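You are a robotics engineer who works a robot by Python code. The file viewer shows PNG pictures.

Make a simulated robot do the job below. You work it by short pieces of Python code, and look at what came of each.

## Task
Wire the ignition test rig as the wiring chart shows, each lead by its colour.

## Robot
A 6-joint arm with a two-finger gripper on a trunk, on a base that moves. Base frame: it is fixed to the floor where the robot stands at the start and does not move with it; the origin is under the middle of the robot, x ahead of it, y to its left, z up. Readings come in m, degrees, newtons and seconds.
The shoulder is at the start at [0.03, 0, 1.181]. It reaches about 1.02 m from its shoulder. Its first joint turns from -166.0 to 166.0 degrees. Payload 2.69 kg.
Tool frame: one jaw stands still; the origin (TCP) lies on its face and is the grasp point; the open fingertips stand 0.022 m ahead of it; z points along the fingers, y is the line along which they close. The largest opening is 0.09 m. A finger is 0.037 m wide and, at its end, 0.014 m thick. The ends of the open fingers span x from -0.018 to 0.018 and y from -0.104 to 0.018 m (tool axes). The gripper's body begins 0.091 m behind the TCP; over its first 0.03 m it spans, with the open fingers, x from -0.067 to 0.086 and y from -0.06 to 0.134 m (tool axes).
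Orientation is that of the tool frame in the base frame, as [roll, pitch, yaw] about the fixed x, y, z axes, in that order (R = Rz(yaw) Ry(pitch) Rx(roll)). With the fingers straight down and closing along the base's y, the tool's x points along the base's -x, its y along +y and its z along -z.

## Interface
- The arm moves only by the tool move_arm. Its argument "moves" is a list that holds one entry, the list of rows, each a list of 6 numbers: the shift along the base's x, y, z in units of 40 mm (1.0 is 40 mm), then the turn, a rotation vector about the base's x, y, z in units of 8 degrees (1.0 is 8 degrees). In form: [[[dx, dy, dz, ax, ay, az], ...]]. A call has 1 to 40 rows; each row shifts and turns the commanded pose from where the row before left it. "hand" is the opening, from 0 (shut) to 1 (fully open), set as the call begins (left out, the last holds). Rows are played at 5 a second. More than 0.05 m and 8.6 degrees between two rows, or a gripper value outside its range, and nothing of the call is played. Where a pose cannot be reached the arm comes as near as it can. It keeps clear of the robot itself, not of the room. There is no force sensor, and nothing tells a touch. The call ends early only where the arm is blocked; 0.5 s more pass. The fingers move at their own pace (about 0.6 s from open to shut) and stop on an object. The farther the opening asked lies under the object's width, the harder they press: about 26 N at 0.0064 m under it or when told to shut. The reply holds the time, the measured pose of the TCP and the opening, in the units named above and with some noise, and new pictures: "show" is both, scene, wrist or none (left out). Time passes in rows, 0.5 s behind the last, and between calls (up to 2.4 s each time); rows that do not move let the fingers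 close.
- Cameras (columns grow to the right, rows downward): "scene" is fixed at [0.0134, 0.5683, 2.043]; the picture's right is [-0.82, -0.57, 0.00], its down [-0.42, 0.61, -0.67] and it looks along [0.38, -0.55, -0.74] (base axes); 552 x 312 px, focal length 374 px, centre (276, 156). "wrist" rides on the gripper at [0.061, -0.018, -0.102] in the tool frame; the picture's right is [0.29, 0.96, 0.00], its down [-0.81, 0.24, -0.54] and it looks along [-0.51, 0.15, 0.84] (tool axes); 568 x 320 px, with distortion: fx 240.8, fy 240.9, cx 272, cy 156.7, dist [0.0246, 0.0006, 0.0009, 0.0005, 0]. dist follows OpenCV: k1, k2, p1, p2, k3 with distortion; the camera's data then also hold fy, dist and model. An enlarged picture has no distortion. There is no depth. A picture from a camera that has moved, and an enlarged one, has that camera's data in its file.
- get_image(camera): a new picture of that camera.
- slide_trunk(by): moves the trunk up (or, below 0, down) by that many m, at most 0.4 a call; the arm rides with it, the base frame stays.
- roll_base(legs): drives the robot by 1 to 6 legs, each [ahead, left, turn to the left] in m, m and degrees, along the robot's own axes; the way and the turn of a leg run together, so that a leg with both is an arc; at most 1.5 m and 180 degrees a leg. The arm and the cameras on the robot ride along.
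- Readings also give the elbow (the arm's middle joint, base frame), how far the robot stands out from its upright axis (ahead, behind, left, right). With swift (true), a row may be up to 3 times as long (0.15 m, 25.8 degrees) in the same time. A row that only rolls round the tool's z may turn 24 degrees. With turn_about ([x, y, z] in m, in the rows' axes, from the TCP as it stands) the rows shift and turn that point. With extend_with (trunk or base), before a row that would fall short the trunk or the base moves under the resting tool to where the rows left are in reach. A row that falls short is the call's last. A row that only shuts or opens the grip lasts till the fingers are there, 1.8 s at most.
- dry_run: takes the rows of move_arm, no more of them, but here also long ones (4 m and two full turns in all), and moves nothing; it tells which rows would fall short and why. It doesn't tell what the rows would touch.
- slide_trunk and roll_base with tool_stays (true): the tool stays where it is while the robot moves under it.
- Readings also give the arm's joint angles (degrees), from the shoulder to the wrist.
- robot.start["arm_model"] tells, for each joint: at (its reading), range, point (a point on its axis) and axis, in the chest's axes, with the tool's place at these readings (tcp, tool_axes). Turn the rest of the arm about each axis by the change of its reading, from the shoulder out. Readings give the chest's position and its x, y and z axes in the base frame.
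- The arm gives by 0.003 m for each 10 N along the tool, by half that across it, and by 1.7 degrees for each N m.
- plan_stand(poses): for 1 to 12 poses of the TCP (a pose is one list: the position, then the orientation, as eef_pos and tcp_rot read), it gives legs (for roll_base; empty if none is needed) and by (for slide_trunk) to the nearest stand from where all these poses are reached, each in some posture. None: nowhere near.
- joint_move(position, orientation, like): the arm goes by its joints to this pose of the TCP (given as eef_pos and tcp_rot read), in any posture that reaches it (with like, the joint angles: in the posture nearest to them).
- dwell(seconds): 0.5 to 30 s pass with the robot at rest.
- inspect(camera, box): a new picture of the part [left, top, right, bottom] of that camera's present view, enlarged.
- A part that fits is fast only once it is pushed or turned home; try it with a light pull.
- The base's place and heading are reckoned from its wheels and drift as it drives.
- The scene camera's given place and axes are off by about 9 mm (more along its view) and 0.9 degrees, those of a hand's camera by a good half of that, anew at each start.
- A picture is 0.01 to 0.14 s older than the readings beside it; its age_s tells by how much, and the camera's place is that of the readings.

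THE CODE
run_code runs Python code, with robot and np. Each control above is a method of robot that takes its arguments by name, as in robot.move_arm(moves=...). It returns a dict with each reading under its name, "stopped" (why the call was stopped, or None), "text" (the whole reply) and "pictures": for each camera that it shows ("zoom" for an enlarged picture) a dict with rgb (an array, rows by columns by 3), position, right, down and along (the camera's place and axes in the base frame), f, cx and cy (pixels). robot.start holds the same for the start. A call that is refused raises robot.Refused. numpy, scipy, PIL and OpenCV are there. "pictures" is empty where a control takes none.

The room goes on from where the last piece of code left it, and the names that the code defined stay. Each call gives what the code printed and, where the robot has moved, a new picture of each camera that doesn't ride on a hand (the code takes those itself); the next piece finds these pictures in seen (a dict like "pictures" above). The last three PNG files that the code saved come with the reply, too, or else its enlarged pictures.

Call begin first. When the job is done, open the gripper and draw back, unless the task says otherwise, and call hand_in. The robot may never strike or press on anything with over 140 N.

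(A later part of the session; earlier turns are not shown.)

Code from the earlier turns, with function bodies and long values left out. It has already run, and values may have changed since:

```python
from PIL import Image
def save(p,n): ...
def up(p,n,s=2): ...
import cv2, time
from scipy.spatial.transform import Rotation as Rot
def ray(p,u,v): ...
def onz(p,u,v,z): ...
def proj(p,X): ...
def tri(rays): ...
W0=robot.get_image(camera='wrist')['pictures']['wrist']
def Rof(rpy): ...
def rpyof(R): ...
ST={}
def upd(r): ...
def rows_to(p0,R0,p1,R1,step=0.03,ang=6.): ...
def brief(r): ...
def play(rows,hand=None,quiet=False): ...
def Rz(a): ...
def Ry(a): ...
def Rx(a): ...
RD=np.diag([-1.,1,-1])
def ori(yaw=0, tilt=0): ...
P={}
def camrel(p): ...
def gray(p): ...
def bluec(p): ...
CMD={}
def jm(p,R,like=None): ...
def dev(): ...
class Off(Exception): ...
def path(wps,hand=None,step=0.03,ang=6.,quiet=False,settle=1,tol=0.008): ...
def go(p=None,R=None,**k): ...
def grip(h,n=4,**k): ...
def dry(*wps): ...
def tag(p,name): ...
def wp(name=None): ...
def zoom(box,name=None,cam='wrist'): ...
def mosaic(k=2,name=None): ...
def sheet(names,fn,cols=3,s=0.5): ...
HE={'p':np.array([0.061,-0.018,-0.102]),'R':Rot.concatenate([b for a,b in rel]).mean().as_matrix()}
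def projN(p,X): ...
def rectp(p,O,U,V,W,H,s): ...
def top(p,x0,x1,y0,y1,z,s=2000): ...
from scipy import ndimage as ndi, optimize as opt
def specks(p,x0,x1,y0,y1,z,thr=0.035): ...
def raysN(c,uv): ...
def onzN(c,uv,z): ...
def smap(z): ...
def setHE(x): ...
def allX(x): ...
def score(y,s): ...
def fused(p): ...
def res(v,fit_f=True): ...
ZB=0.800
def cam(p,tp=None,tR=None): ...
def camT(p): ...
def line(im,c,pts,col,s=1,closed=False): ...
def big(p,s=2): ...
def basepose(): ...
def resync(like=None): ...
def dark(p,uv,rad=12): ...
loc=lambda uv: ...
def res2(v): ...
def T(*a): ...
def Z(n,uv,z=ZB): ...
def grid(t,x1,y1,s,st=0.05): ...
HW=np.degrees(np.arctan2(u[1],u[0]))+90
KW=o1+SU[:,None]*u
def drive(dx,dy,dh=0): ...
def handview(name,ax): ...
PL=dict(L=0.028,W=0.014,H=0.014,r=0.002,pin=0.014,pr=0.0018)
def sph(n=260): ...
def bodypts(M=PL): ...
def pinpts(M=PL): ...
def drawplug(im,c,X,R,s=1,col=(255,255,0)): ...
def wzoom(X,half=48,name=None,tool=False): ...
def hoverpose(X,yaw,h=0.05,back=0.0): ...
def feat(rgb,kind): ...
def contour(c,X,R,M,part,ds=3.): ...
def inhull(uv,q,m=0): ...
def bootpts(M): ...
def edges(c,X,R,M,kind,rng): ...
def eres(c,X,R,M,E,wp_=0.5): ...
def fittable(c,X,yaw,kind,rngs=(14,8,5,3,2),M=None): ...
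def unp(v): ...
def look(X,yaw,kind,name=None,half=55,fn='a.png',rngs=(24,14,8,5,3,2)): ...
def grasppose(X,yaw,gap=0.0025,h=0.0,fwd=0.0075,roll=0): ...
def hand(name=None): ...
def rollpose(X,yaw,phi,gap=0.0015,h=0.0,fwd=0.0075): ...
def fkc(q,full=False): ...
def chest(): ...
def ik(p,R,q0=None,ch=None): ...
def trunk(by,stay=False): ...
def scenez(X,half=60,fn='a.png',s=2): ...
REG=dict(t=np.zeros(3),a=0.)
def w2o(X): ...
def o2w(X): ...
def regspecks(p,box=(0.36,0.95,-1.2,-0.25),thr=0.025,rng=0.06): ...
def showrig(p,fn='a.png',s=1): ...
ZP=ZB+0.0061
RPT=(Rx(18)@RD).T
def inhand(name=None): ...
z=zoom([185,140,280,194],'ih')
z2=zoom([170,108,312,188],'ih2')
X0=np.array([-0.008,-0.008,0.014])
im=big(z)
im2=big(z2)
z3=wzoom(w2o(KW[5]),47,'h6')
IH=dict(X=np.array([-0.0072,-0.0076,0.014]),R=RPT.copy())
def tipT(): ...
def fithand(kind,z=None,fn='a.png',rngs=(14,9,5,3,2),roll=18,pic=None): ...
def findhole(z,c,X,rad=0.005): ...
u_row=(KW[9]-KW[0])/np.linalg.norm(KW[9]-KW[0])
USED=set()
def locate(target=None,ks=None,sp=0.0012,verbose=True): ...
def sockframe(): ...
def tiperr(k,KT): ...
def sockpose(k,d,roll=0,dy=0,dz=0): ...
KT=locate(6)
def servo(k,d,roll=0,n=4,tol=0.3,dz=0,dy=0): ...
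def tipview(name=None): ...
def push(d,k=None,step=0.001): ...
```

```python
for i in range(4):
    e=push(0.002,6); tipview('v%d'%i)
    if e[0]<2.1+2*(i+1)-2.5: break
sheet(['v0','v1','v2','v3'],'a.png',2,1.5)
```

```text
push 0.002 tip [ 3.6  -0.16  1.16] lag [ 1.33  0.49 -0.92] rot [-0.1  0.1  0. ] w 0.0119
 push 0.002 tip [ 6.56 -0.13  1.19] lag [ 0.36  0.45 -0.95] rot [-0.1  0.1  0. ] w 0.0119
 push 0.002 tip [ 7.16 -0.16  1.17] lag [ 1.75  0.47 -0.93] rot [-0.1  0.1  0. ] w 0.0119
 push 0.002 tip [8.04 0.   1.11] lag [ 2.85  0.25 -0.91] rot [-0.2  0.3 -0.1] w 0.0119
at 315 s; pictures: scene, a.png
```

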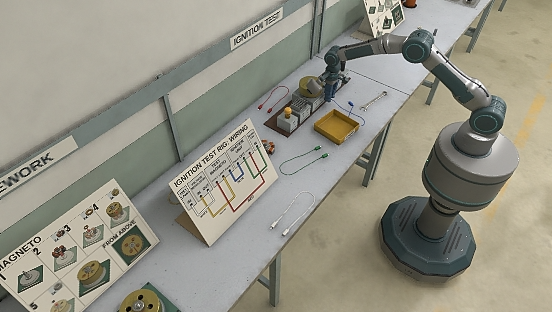

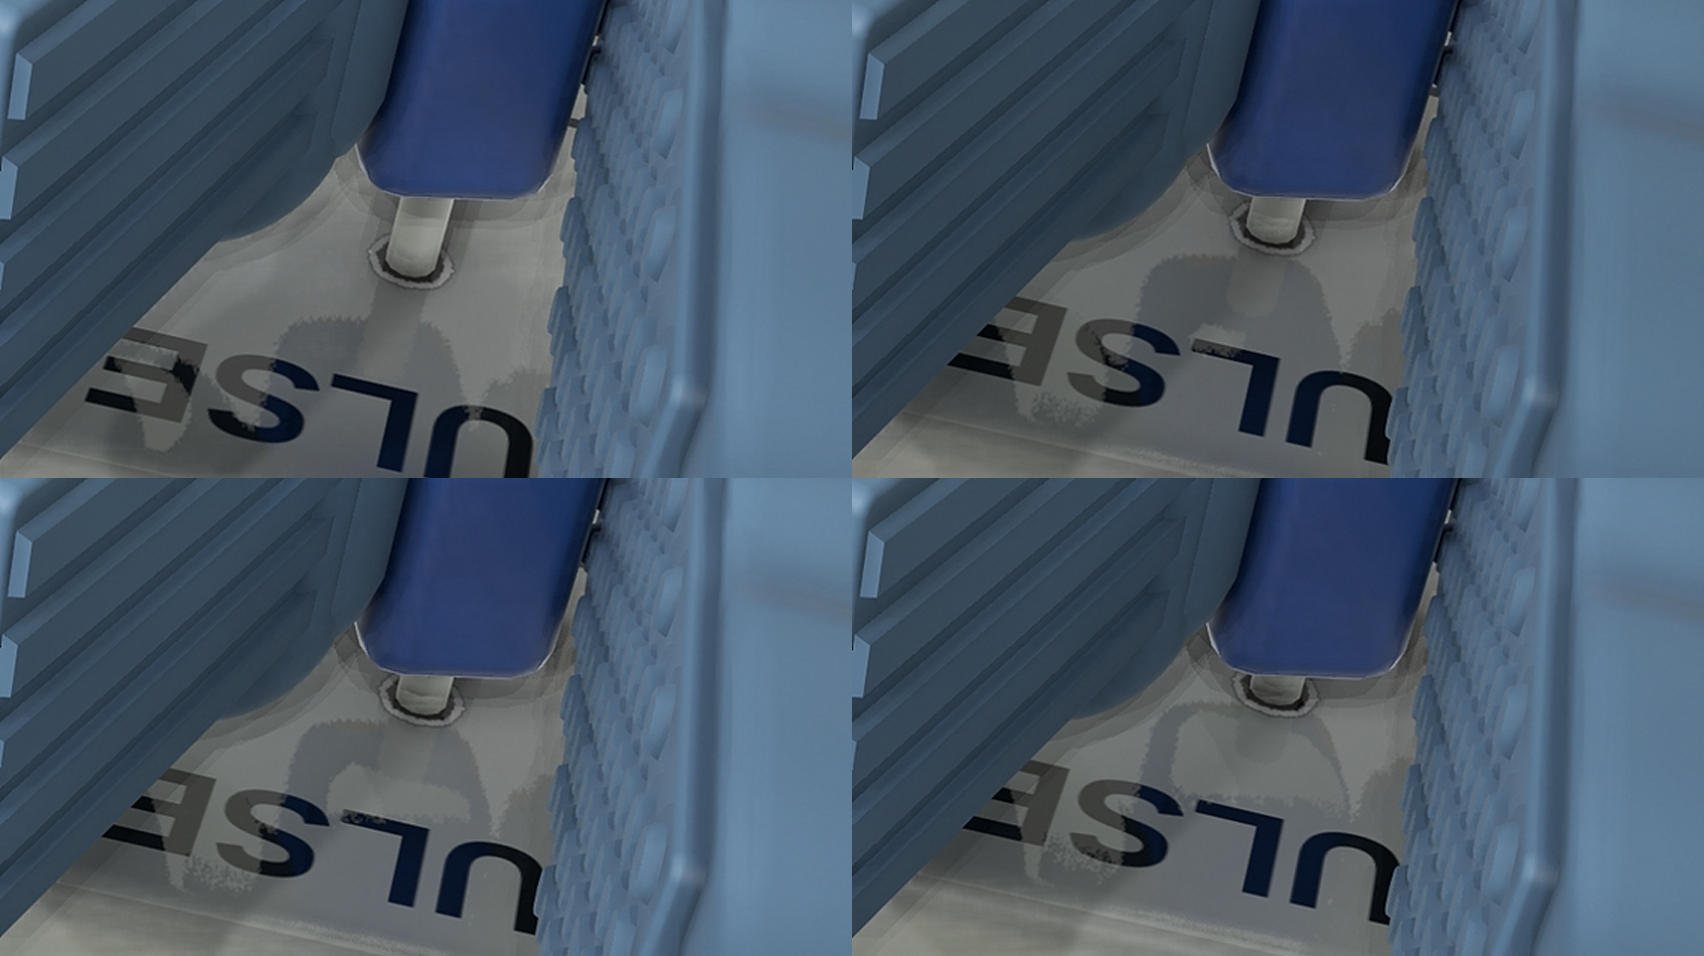

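```python
fithand('col',0.01517,pic=P['ih'],fn=None)
for i in range(4):
    e=push(0.002,6); tipview('v%d'%i)
    if e[0]>13.6: break
sheet(['v%d'%j for j in range(i+1)],'a.png',2,1.5)
```

```text
in hand [-7.78 -7.56  0.36  1.34] tip mm [-35.33  -7.73  15.17] med 0.49 [36, 89]
 push 0.002 tip [12.05  0.08 -0.56] lag [ 1.73  0.19 -0.46] rot [-0.3  0.4 -0.1] w 0.0119
 push 0.002 tip [12.74 -0.11 -0.56] lag [ 3.05  0.47 -0.53] rot [-0.1  0.5  0.1] w 0.0119
 push 0.002 tip [14.05 -0.15 -0.56] lag [ 3.74  0.48 -0.52] rot [-0.1  0.4  0. ] w 0.0119
at 317 s; pictures: scene, a.png
```

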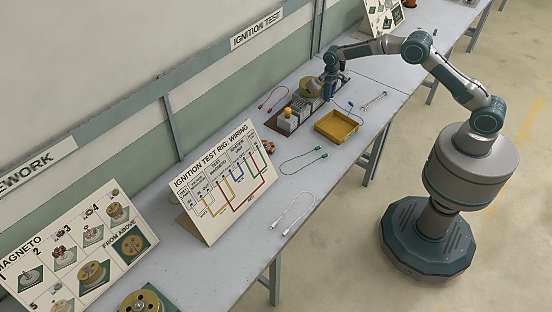

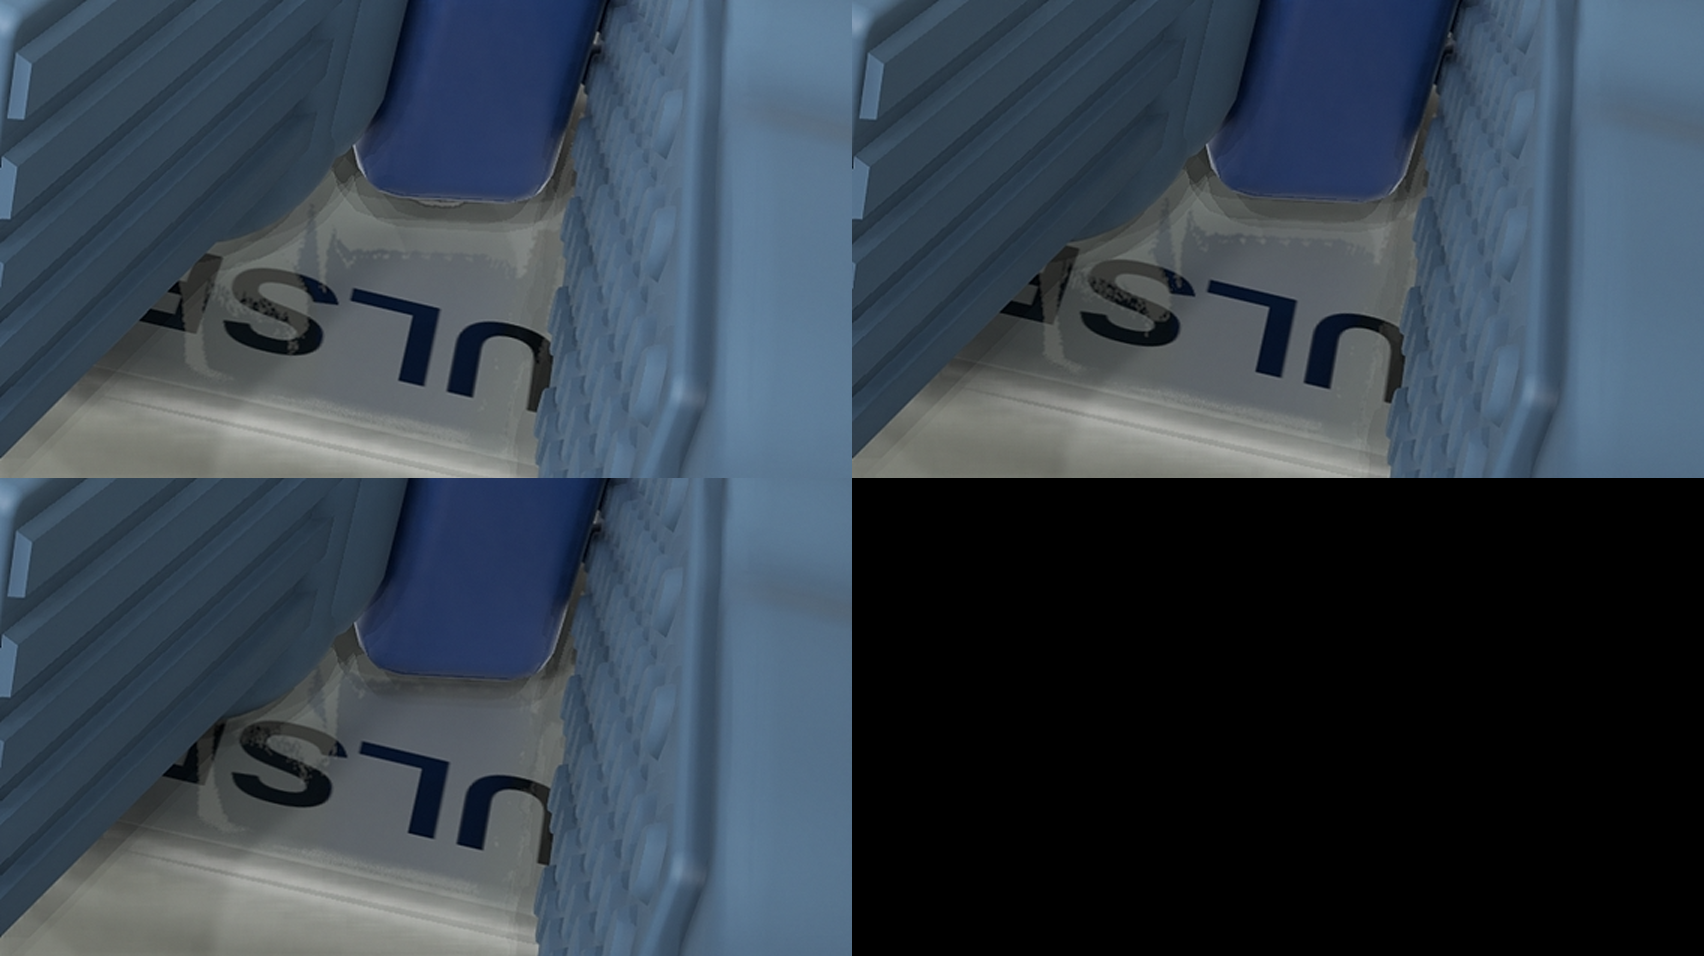

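```python
e=push(0.0015,6); tipview('v0'); e=push(0.0015,6); tipview('v1')
e=push(-0.005,6); e=push(-0.0015,6); tipview('v2'); e=push(-0.001,6); tipview('v3')
sheet(['v0','v1','v2','v3'],'a.png',2,1.5)
```

```text
push 0.0015 tip [14.71 -0.21 -0.64] lag [ 4.5   0.52 -0.55] rot [-0.1  0.7  0. ] w 0.0119
 push 0.0015 tip [16.15 -0.18 -0.56] lag [ 4.57  0.47 -0.65] rot [-0.1  0.7 -0.1] w 0.0119
 push -0.005 tip [16.19 -0.18 -0.5 ] lag [-0.32  0.63 -0.45] rot [0.  0.1 0.2] w 0.0119
 push -0.0015 tip [16.05 -0.19 -0.44] lag [-1.62  0.69 -0.39] rot [-0.  -0.1  0.3] w 0.0119
 push -0.001 tip [16.02 -0.2  -0.45] lag [-2.59  0.71 -0.38] rot [-0.  -0.1  0.3] w 0.0119
at 322 s; pictures: scene, a.png
```

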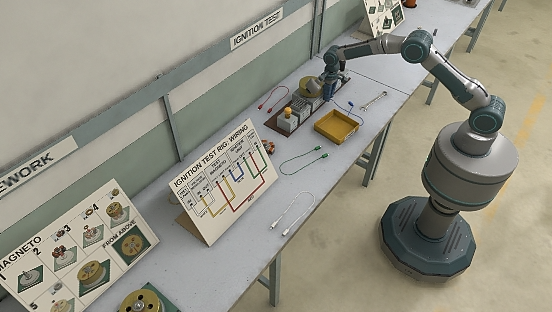

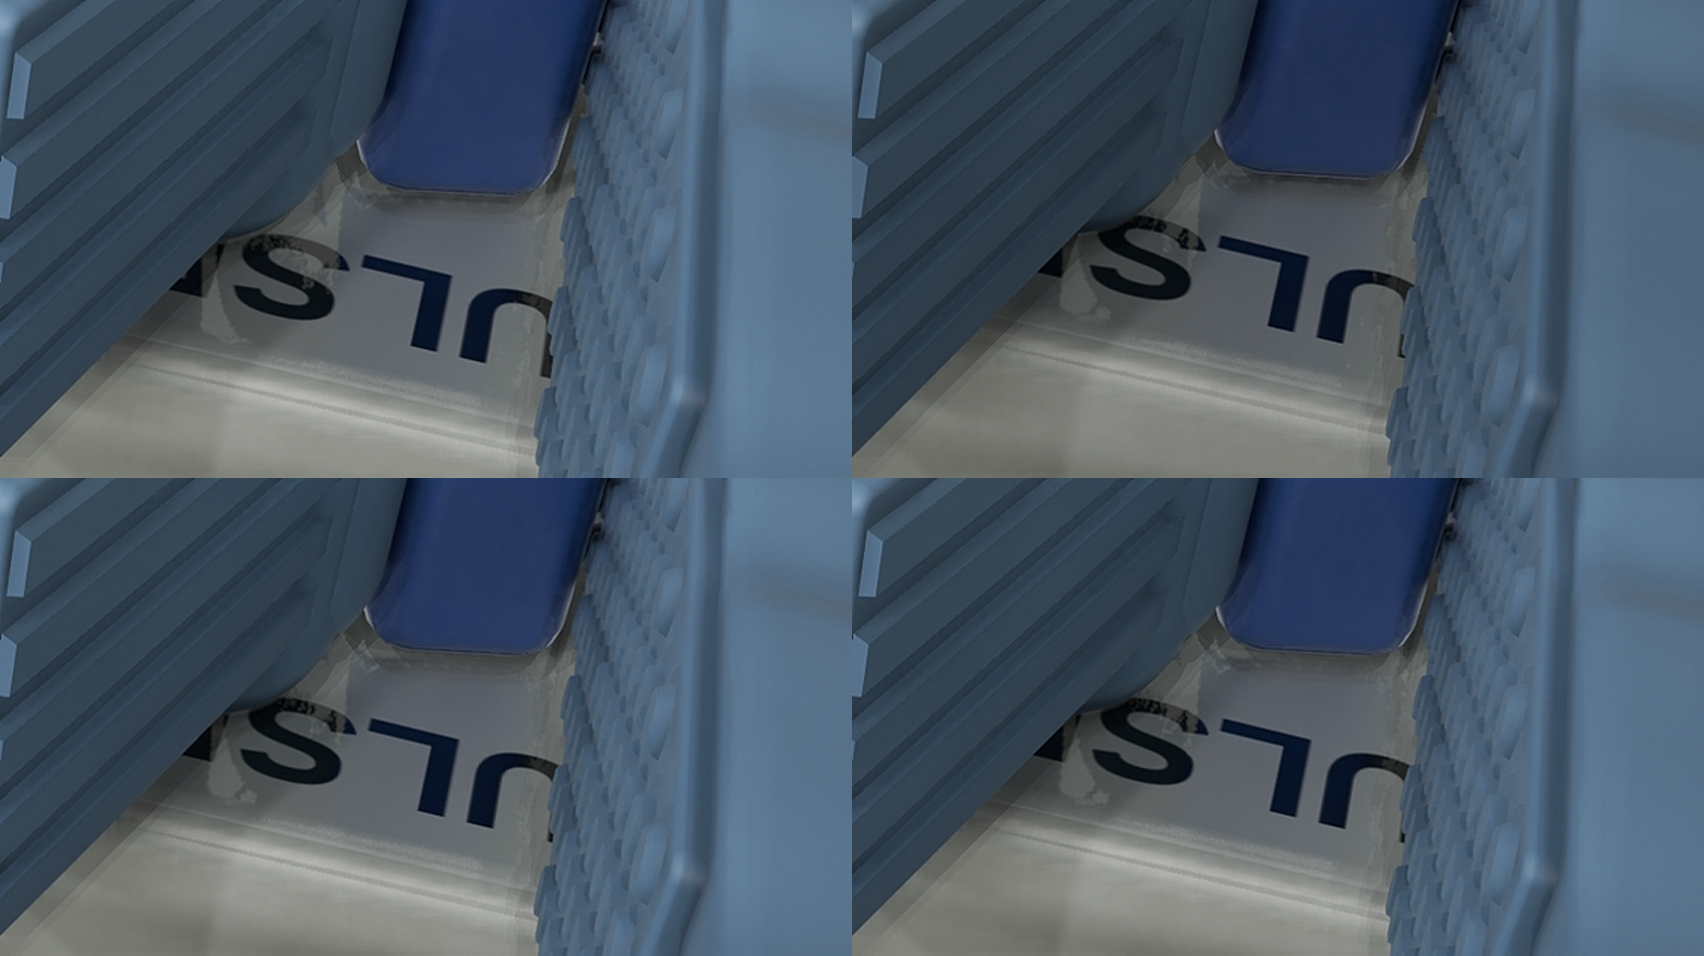

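```python
def release(neutral):
    push(neutral); grip(0.19,3,quiet=True)
    F=sockframe(); go(CMD['p']+F@np.array([-0.001,0.0015,0]),settle=1,quiet=True); tipview('v0')
    go(CMD['p']+F@np.array([-0.003,0,0.03]),step=0.006,settle=1,quiet=True)
    go(CMD['p']+F@np.array([-0.015,0,0.04]),step=0.015,settle=3)
release(0.0022); USED.add(6)
def seatview(k,name=None,fn='a.png'):
    X=w2o(KW[k-1])+sockframe()@np.array([-0.006,0,0]); return wzoom(X,47,name)
# look straight down on the seat
def above(k,h=0.13,side=0.045,tilt=-20):
    R=ori(HW+REG['a'],tilt); camp=w2o(KW[k-1])+sockframe()@np.array([-0.012,side,0.102+h])
    return camp-R@HE['p'],R
print(above(6))
go(CMD['p']+[0,0,0.07],hand=0.8); go(*above(6),settle=3)
z=seatview(6); up(z,'a.png'); up(wp(),'b.png'); scenez(KW[5]+[-0.05,0,0],46,'c.png')
```

```text
t 327.7 cmd [ 0.6052 -0.8174  0.929 ] dev mm [-3.  -3.3  1.5] deg [-0.1  0.2  0.2] w 0.0167 q [-5.1, 46.4, 0.0, 68.8, -0.1, 64.7, 8.0]
(array([ 0.6586, -0.7737,  0.9609]), array([[-0.9387,  0.0464, -0.3417],
       [ 0.0436,  0.9989,  0.0159],
       [ 0.342 ,  0.    , -0.9397]]))
t 328.8 cmd [ 0.6052 -0.8174  0.999 ] dev mm [-3.3 -2.2 -0.6] deg [-0.1  0.2  0.2] w 0.0719 q [-5.2, 43.3, 0.0, 63.7, -0.1, 72.9, 8.0]
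t 330.2 cmd [ 0.6586 -0.7737  0.9609] dev mm [-20.3 -18.4  15.2] deg [-0.1 -7.4  0.1] w 0.0719 q [-6.3, 70.5, 0.0, 14.8, 2.3, 106.8, 10.0]
t: 330.2
eef_pos: [0.6383, -0.7921, 0.9761]
tcp_rot: [179.8, -12.6, 177.5]
grip_width: 0.0719
joint angles: [-6.3, 70.5, 0.0, 14.8, 2.3, 106.8, 10.0]
elbow: [0.3198, -0.8401, 1.1438]
out of reach, approached as far as the arm can: row 3 (row 3: the arm is stretched; short by 0.01 m and 3.0 degrees)
joints allow a turn about the tool's z of: [160.0, -80.0]
trunk travel left (down, up): [-0.112, 0.428]
robot x, y, heading: [-0.107, -0.8916, 0.6]
stands out: [0.853, 0.27, 0.27, 0.27]
chest position: [-0.101, -0.8897, 1.043]
chest axes: [[0.9999, 0.0135, -0.0045], [-0.0135, 0.9999, -0.0005], [0.0045, 0.0005, 1.0]]
Traceback (most recent call last):
  File "code59", line 15, in <module>
    go(CMD['p']+[0,0,0.07],hand=0.8); go(*above(6),settle=3)
                                      ~~^^^^^^^^^^^^^^^^^^^^
  File "code16", line 22, in go
    def go(p=None,R=None,**k): return path([(p,R)],**k)
                                      ~~~~^^^^^^^^^^^^^
  File "code16", line 20, in path
    if r['stopped'] or np.linalg.norm(e)>tol*1e3 or np.linalg.norm(a)>3: print(r['text']); raise Off()
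                                                                                           ^^^^^^^^^^^
Off
at 330 s; pictures: scene, 676_zoom.png
```

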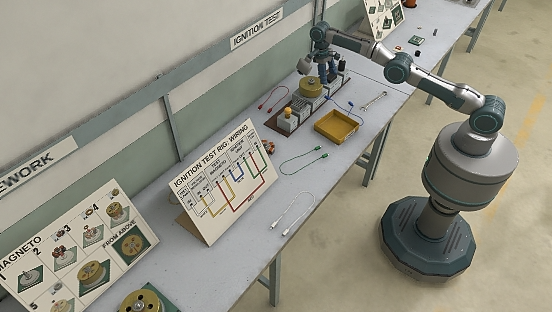

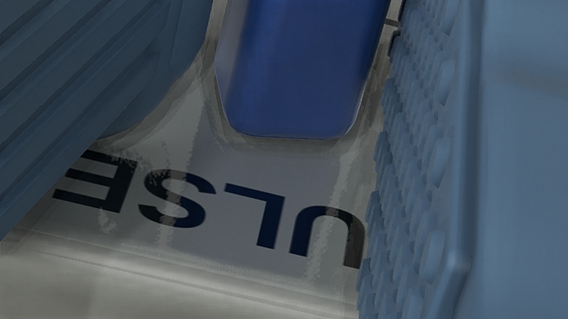

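```python
jm([0.63,-0.79,0.985],ori(-2.5,-12),like=ST['r']['joint angles'])
KT=locate(None,sp=0.003)
def seat(k,kind,roll=0,fn='a.png',rngs=(10,6,4,3,2)):
    z=seatview(k); c=cam(z,CMD['p'],REG['tR']); F=sockframe()
    f=lambda x:(w2o(KW[k-1])+F@np.array([-PL['L']/2-x[0]/1e3,x[2]/1e3,0]),F@Rx(x[1]))
    x=np.array([0,roll,0.])
    for rng in rngs:
        E=[e for e in edges(c,*f(x),PL,kind,rng) if e[0]=='body']
        o=opt.least_squares(lambda x:np.r_[eres(c,*f(x),PL,E),x[2]*3],x,loss='soft_l1',f_scale=max(0.7,rng/4)); x=o.x
    print('socket',k,'gap mm',x[0].round(2),'roll',x[1].round(1),'side',x[2].round(2),'med',np.median(np.abs(o.fun)).round(2))
    im=big(z); im2=im.copy(); X,R=f(x)
    W=X+bodypts()@R.T; h=cv2.convexHull(projN(c,W).astype(np.float32),returnPoints=False)[:,0]; line(im2,c,W[h],(255,255,0),2,True)
    out=np.hstack([im[:,284:852],im2[:,284:852]])
    if fn: Image.fromarray(out).save(fn)
    return out
seat(6,'col',-18); up(wp(),'b.png'); scenez(KW[5]+[-0.05,0,0],46,'c.png');
```

```text
t 331.9 p [0.6285, -0.7909, 0.9852] rpy [-179.9, -12.1, 177.5] w 0.0719 q [-6.6, 63.2, 0.0, 28.1, 2.1, 100.3, 10.0] stop None
holes [5, 7] shift [-0.58 -0.64 -1.21  0.03] res [ 0.   0.1 -0.  -0.1]
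socket 6 gap mm 0.18 roll -21.0 side -0.3 med 0.26
at 332 s; pictures: scene, a.png, b.png, c.png
```

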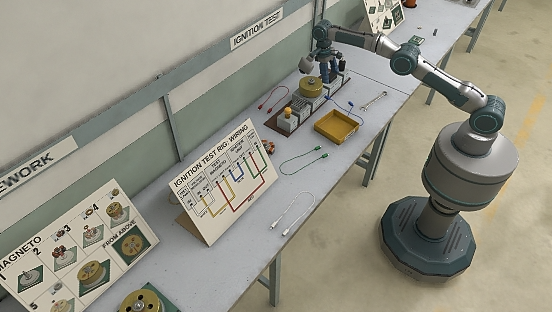

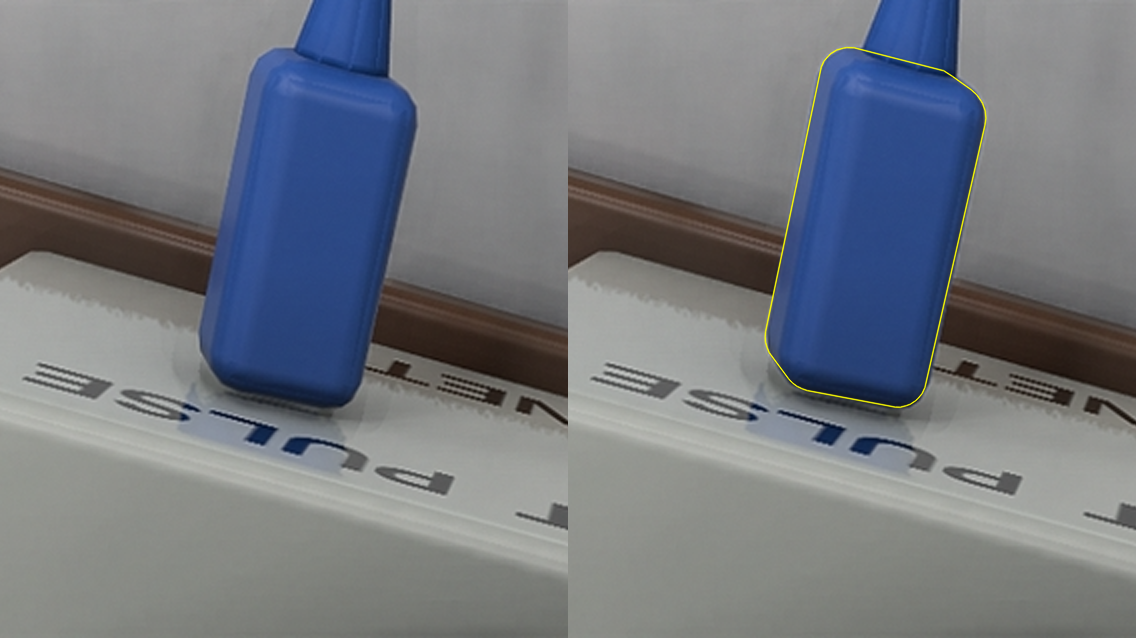

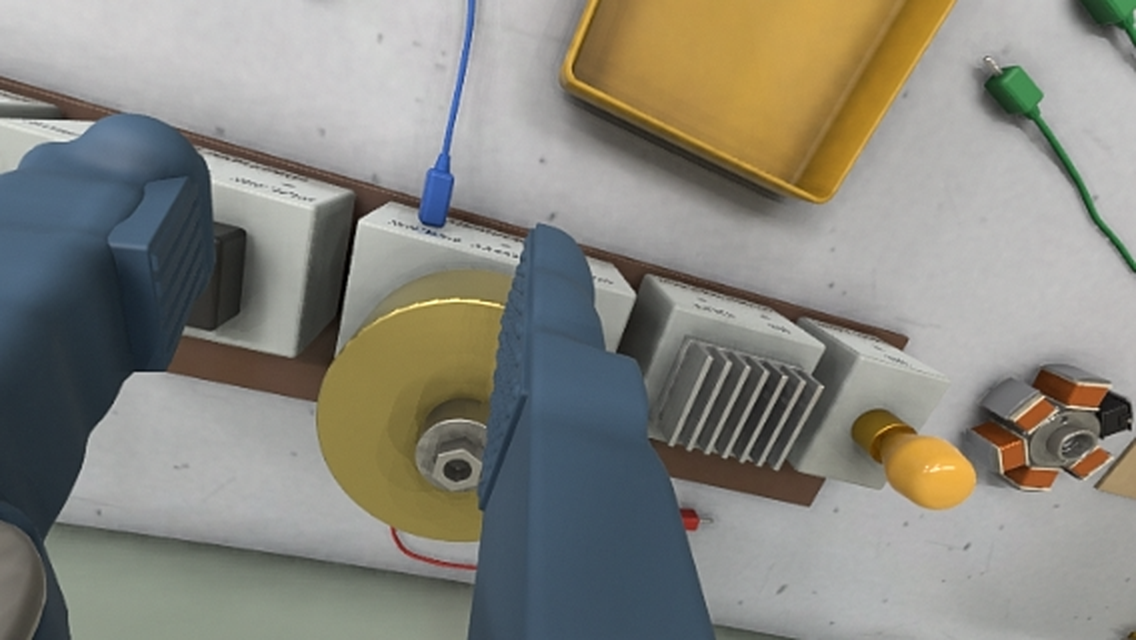

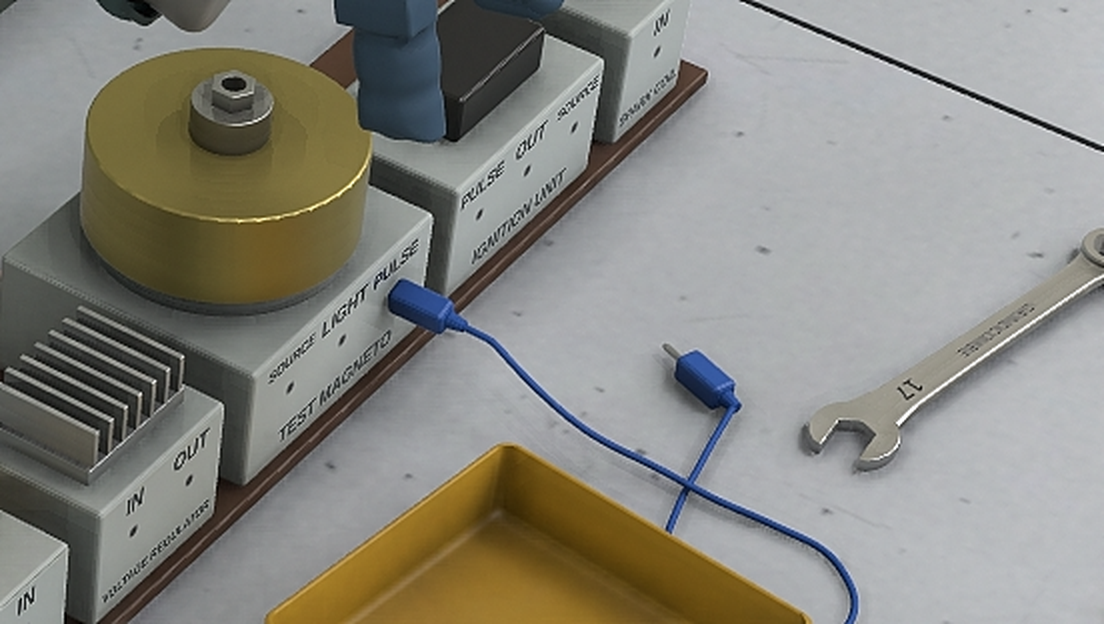

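```python
go([0.55,-0.85,1.0],ori(-10,0),hand=0.6)
go([0.53,-0.87,0.93],ori(-10,-15),settle=3)
m=mosaic(2,'m3'); save(m,'a.png')
Image.fromarray(grid(top(cam(m),0.38,0.66,-1.02,-0.72,ZP,3000),0.66,-0.72,3000,0.02)).save('b.png')
```

```text
t 334.0 cmd [ 0.55 -0.85  1.  ] dev mm [0.2 2.2 0.2] deg [ 0.   0.1 -0.1] w 0.0541 q [-3.1, 34.7, 0.0, 78.8, 0.1, 66.3, 13.9]
t 335.3 cmd [ 0.53 -0.87  0.93] dev mm [ 0.3 -1.3 -0.1] deg [-0.1  0.1 -0.1] w 0.0541 q [0.0, 44.5, 0.0, 73.8, 2.9, 76.4, 9.7]
at 335 s; pictures: scene, a.png, b.png
```

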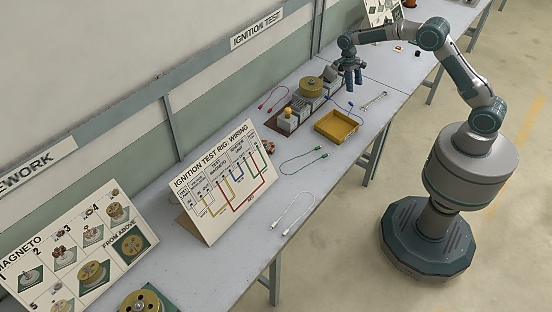

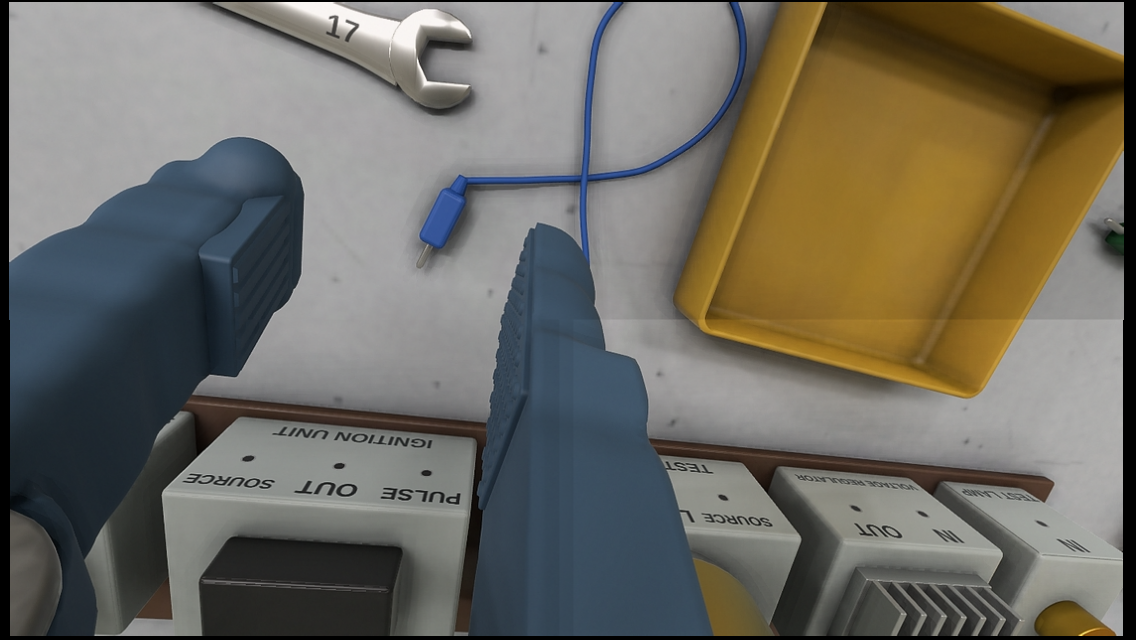

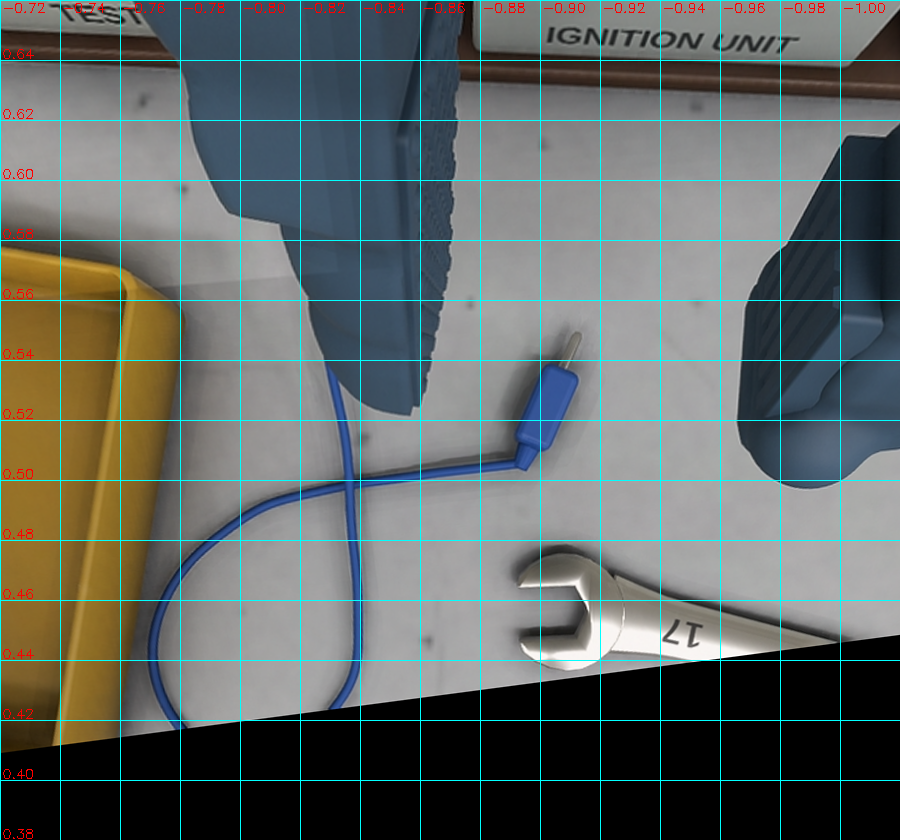

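```python
def rollpose(X,yaw,phi,gap=0.0015,h=0.0,fwd=0.008):
    R=Rz(yaw)@Rx(phi)@RD
    tip=np.array([X[0],X[1],ZB+h])+Rz(yaw)@np.array([-fwd,0.0062+0.0123*np.tan(np.radians(phi))+gap,0])
    return tip-R@np.array([0,0,0.022]),R
PK={}
def pick1(X,yaw,kind,phi=18,h1=0.05):
    X=np.array([X[0],X[1],ZP])
    go(*rollpose(X,yaw,phi,0.0,h1),hand=0.5,settle=3,step=0.02,ang=5)
    X,yaw=look(X,yaw,kind,half=100,fn='a.png')
    go(*rollpose(X,yaw,phi,0.0,0.02),hand=0.36,settle=3,step=0.01,ang=4)
    X,yaw=look(X,yaw,kind,half=75,fn='b.png',rngs=(14,8,5,3,2))
    PK.update(X=X,yaw=yaw,kind=kind,phi=phi)
def pick2(f0=0.008,f1=0.008):
    X,yaw,phi=PK['X'],PK['yaw'],PK['phi']
    go(*rollpose(X,yaw,phi,0.0022,0.018,f0),hand=0.225,settle=2,step=0.005,quiet=True)
    go(*rollpose(X,yaw,phi,0.0022,0.004,f0),settle=2,step=0.004); hand('g0')
    if f0!=f1: go(*rollpose(X,yaw,phi,0.0022,0.004,f1),settle=1,step=0.002,quiet=True)
    go(*rollpose(X,yaw,phi,0.001,0.0,f1),settle=2,step=0.002); hand('g1')
    grip(0.11,4,quiet=True); grip(0.05,3); hand('g2')
    go(CMD['p']+[0,0,0.015],step=0.005,settle=2); hand('g3')
    sheet(['g0','g1','g2','g3'],'a.png',2,1.5)
print(ik(*rollpose([0.524,-0.902],-22,18)))
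pick1([0.524,-0.902],-22,'col')
```

```text
(array([ 8.4, 42.5,  0. , 98.9, 29.5, 37.7, -9. ]), 0.0)
t 337.1 cmd [ 0.5179 -0.8959  0.8709] dev mm [-0.1  1.5  0.4] deg [-0.1 -0.1  0.1] w 0.0451 q [8.2, 37.4, 0.0, 98.8, 26.3, 42.1, -5.0]
plug [ 0.5238 -0.9015  0.8061] -23.4 med 0.47 116 in tool mm [ -7.8 -23.1  60.7]
t 338.6 cmd [ 0.5179 -0.8954  0.8409] dev mm [-2.6 -0.1  0.4] deg [-0.1  0.3  0. ] w 0.0321 q [8.3, 39.9, 0.0, 99.6, 28.1, 38.9, -5.7]
plug [ 0.5235 -0.9005  0.8061] -23.2 med 0.25 175 in tool mm [ -8.2 -12.9  33.1]
at 339 s; pictures: scene, a.png, b.png
```

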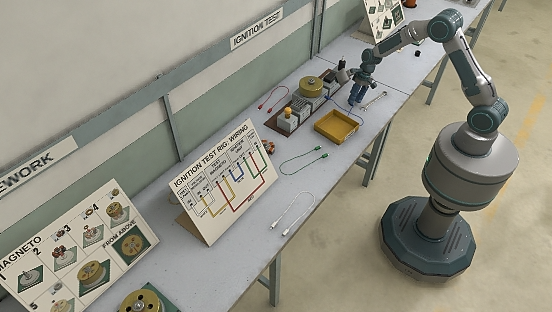

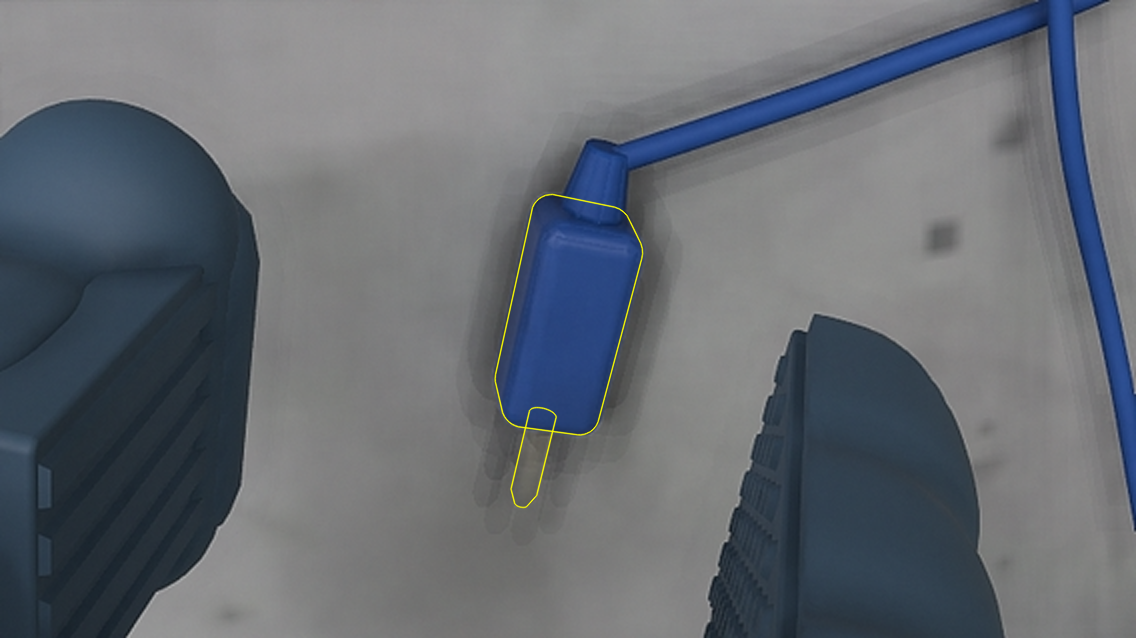

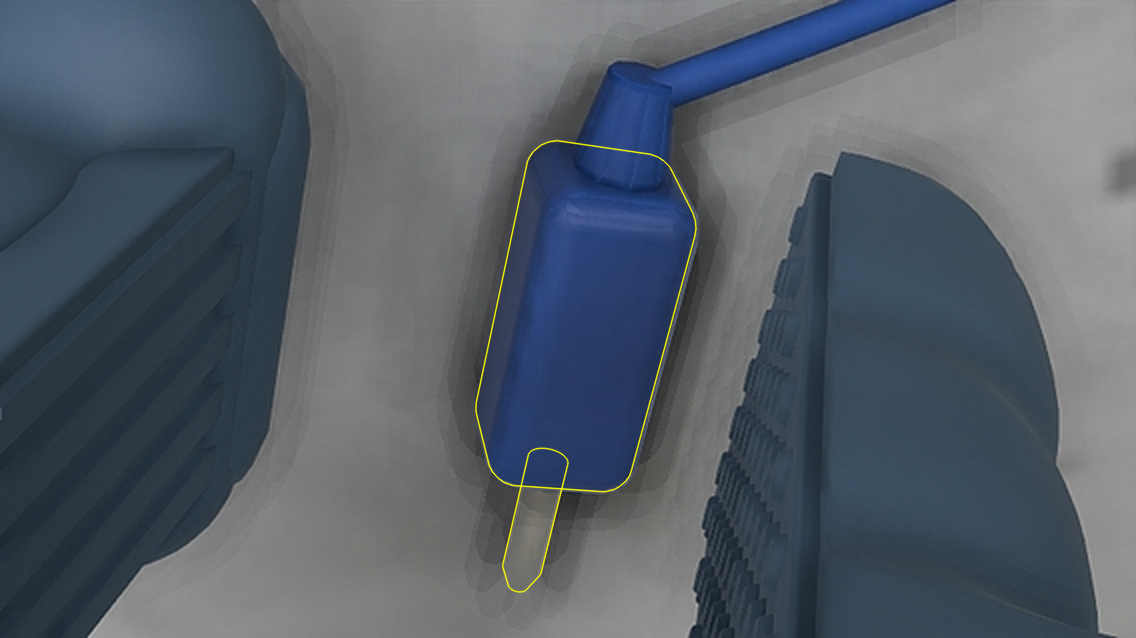

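```python
pick2(0.004,0.008)
```

```text
t 340.8 cmd [ 0.5232 -0.8939  0.8249] dev mm [-1.4 -1.   0.7] deg [-0.1  0.3 -0.2] w 0.0198 q [8.0, 42.0, 0.0, 98.5, 28.7, 38.0, -6.2]
t 342.9 cmd [ 0.519  -0.8934  0.8209] dev mm [-1.3 -0.4  2.5] deg [-0.3  0.3 -0.2] w 0.0189 q [7.9, 41.9, 0.0, 99.4, 29.0, 37.1, -6.6]
t 345.3 cmd [ 0.519  -0.8934  0.8209] dev mm [-1.2 -0.   2.4] deg [ 0.1 -0.2 -0. ] w 0.0115 q [8.0, 41.8, 0.0, 99.6, 29.7, 36.9, -7.7]
t 346.4 cmd [ 0.519  -0.8934  0.8359] dev mm [-1.2  0.1 -0. ] deg [-0.1 -0.1 -0. ] w 0.0115 q [8.0, 40.5, 0.0, 99.5, 28.7, 38.3, -6.4]
at 346 s; pictures: scene, a.png
```

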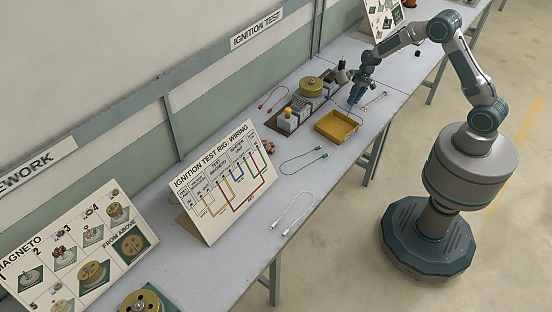

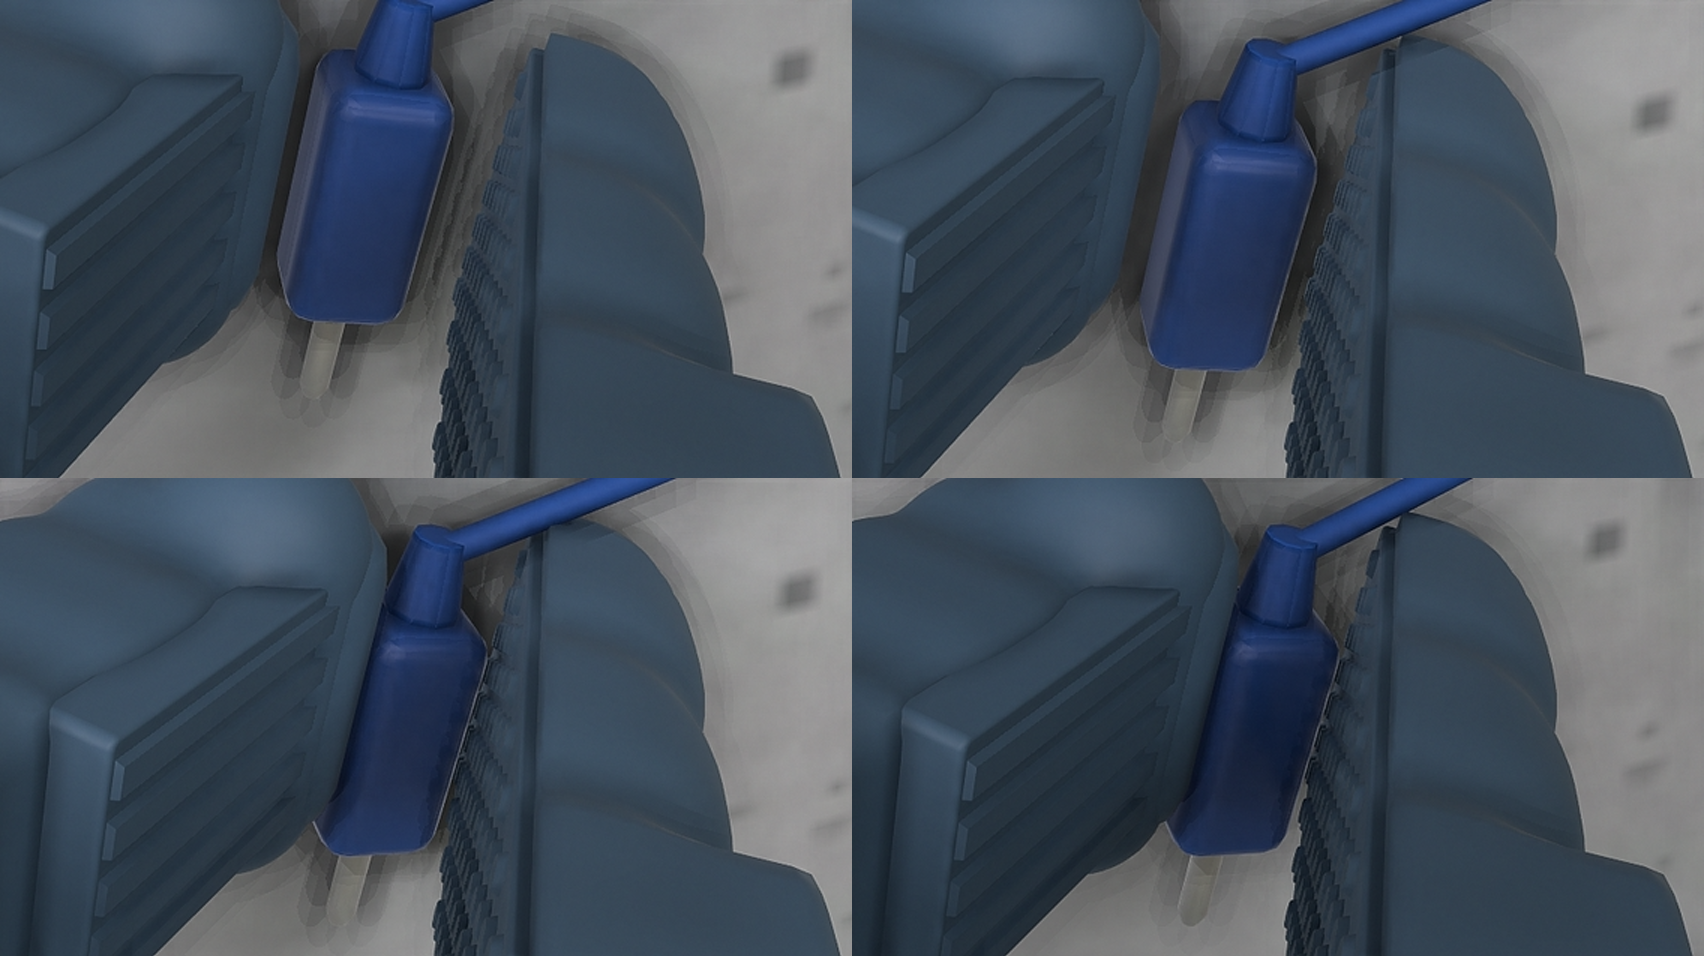

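```python
def approach(k,kind,roll=6,z=0.0149,r0=20):
    IH.update(X=np.array([-0.008,-0.0076,z]),R=RPT.copy())
    go(*sockpose(k,-0.03,roll,0,0.025),step=0.01,ang=4,settle=3)
    KT=locate(k,sp=0.004)
    go(*sockpose(k,-0.012,roll,0,0.004),step=0.006,settle=3,quiet=True)
    KT=locate(k,sp=0.002); fithand(kind,z,roll=r0); print(tiperr(k,KT))
go(CMD['p']+[0,0,0.04],step=0.01)
approach(7,'col',r0=24)
scenez(KW[6]+[-0.03,0.05,0.04],46,'b.png');
```

```text
t 347.7 cmd [ 0.519  -0.8934  0.8759] dev mm [ 0.7 -1.3  1. ] deg [-0.1  0.  -0.1] w 0.0115 q [8.1, 36.8, 0.0, 98.7, 26.3, 42.3, -3.2]
t 349.6 cmd [ 0.5745 -0.8901  0.8841] dev mm [ 0.1 -1.1  0.8] deg [ 0.  -0.  -0.3] w 0.0115 q [3.1, 44.7, 0.0, 79.9, 7.5, 55.3, -3.6]
holes [1, 2, 3, 4, 5, 7] shift [-0.46  0.87 -0.13  0.2 ] res [ 0.6  0.5  0.3  0.3 -0.4  0.2 -0.4 -0.2 -0.6 -0.2  0.2 -0.1]
holes [2, 3, 4, 5, 7] shift [-0.15 -2.02 -0.06 -0.22] res [-0.6 -0.4 -0.2  0.1  0.6 -0.3  0.7 -0.3 -0.1  0.2]
in hand [-8.76 -7.93  0.15  5.48] tip mm [-36.31  -8.    14.9 ] med 0.5 [43, 87]
[-10.8141   1.6332   4.0174]
at 351 s; pictures: scene, a.png, b.png
```

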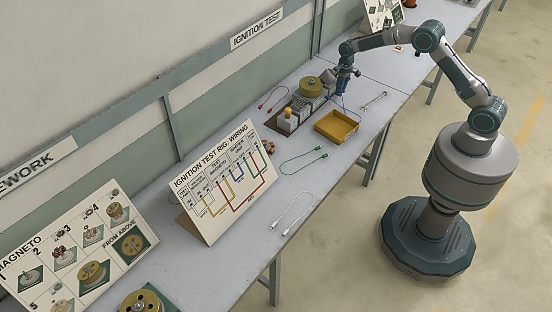

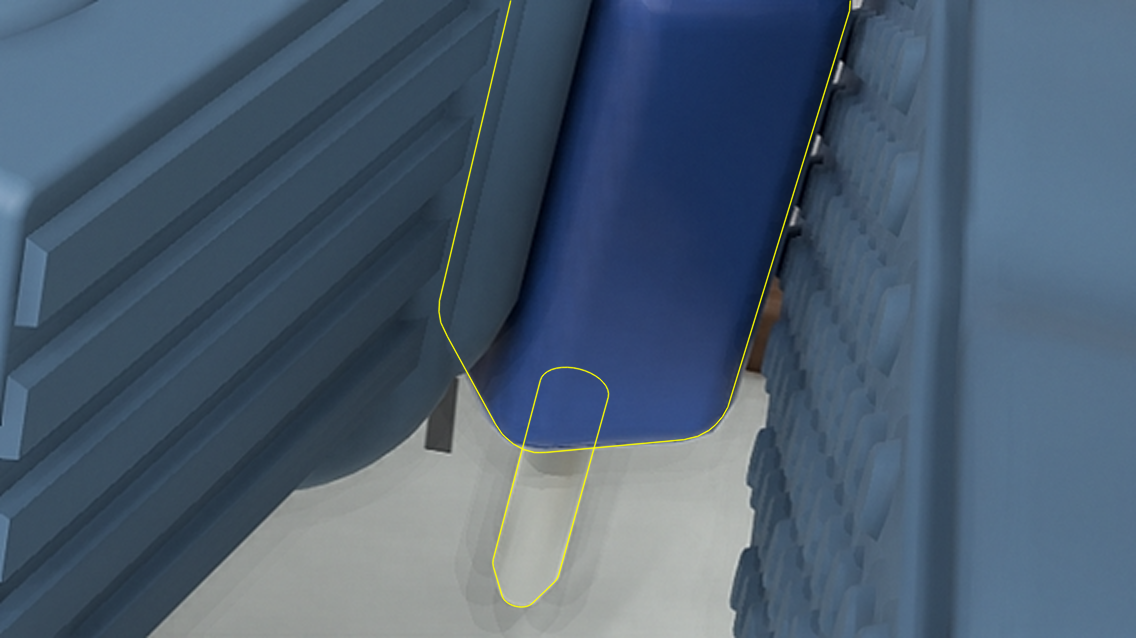

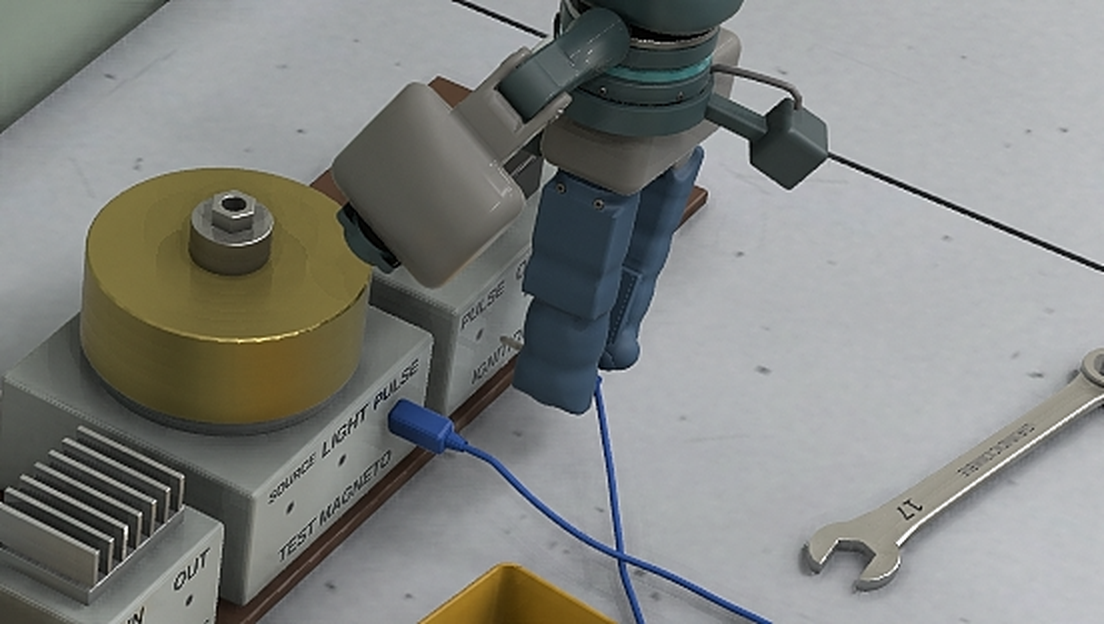

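```python
fithand('col',0.0143,pic=P['ih'],fn=None,roll=29)
def probe(k,roll=6):
    servo(k,-0.005,roll,n=2); servo(k,-0.002,roll,n=4,tol=0.45); tipview('v0')
    push(0.002,k); tipview('v1'); push(0.0015,k); tipview('v2'); push(0.0015,k); tipview('v3')
    sheet(['v0','v1','v2','v3'],'a.png',2,1.5)
probe(7)
```

```text
in hand [-8.28 -7.95  0.11  0.35] tip mm [-35.83  -8.    14.3 ] med 0.5 [41, 87]
 servo -0.005 err [-5.23 -0.54  0.39]
 servo -0.005 err [-5.59 -0.41  0.02]
 servo -0.002 err [-1.51  0.64 -0.65]
 servo -0.002 err [-1.58 -0.13  0.21]
 push 0.002 tip [ 0.12 -0.52  0.04] lag [0.37 0.37 0.17] rot [ 0.1  0.  -0.1] w 0.0115
 push 0.0015 tip [0.57 0.22 0.59] lag [ 1.45 -0.38 -0.37] rot [ 0.1  0.  -0.1] w 0.0115
 push 0.0015 tip [ 2.71 -0.33  0.92] lag [ 0.72  0.31 -0.72] rot [0.2 0.  0.2] w 0.0115
at 358 s; pictures: scene, a.png
```

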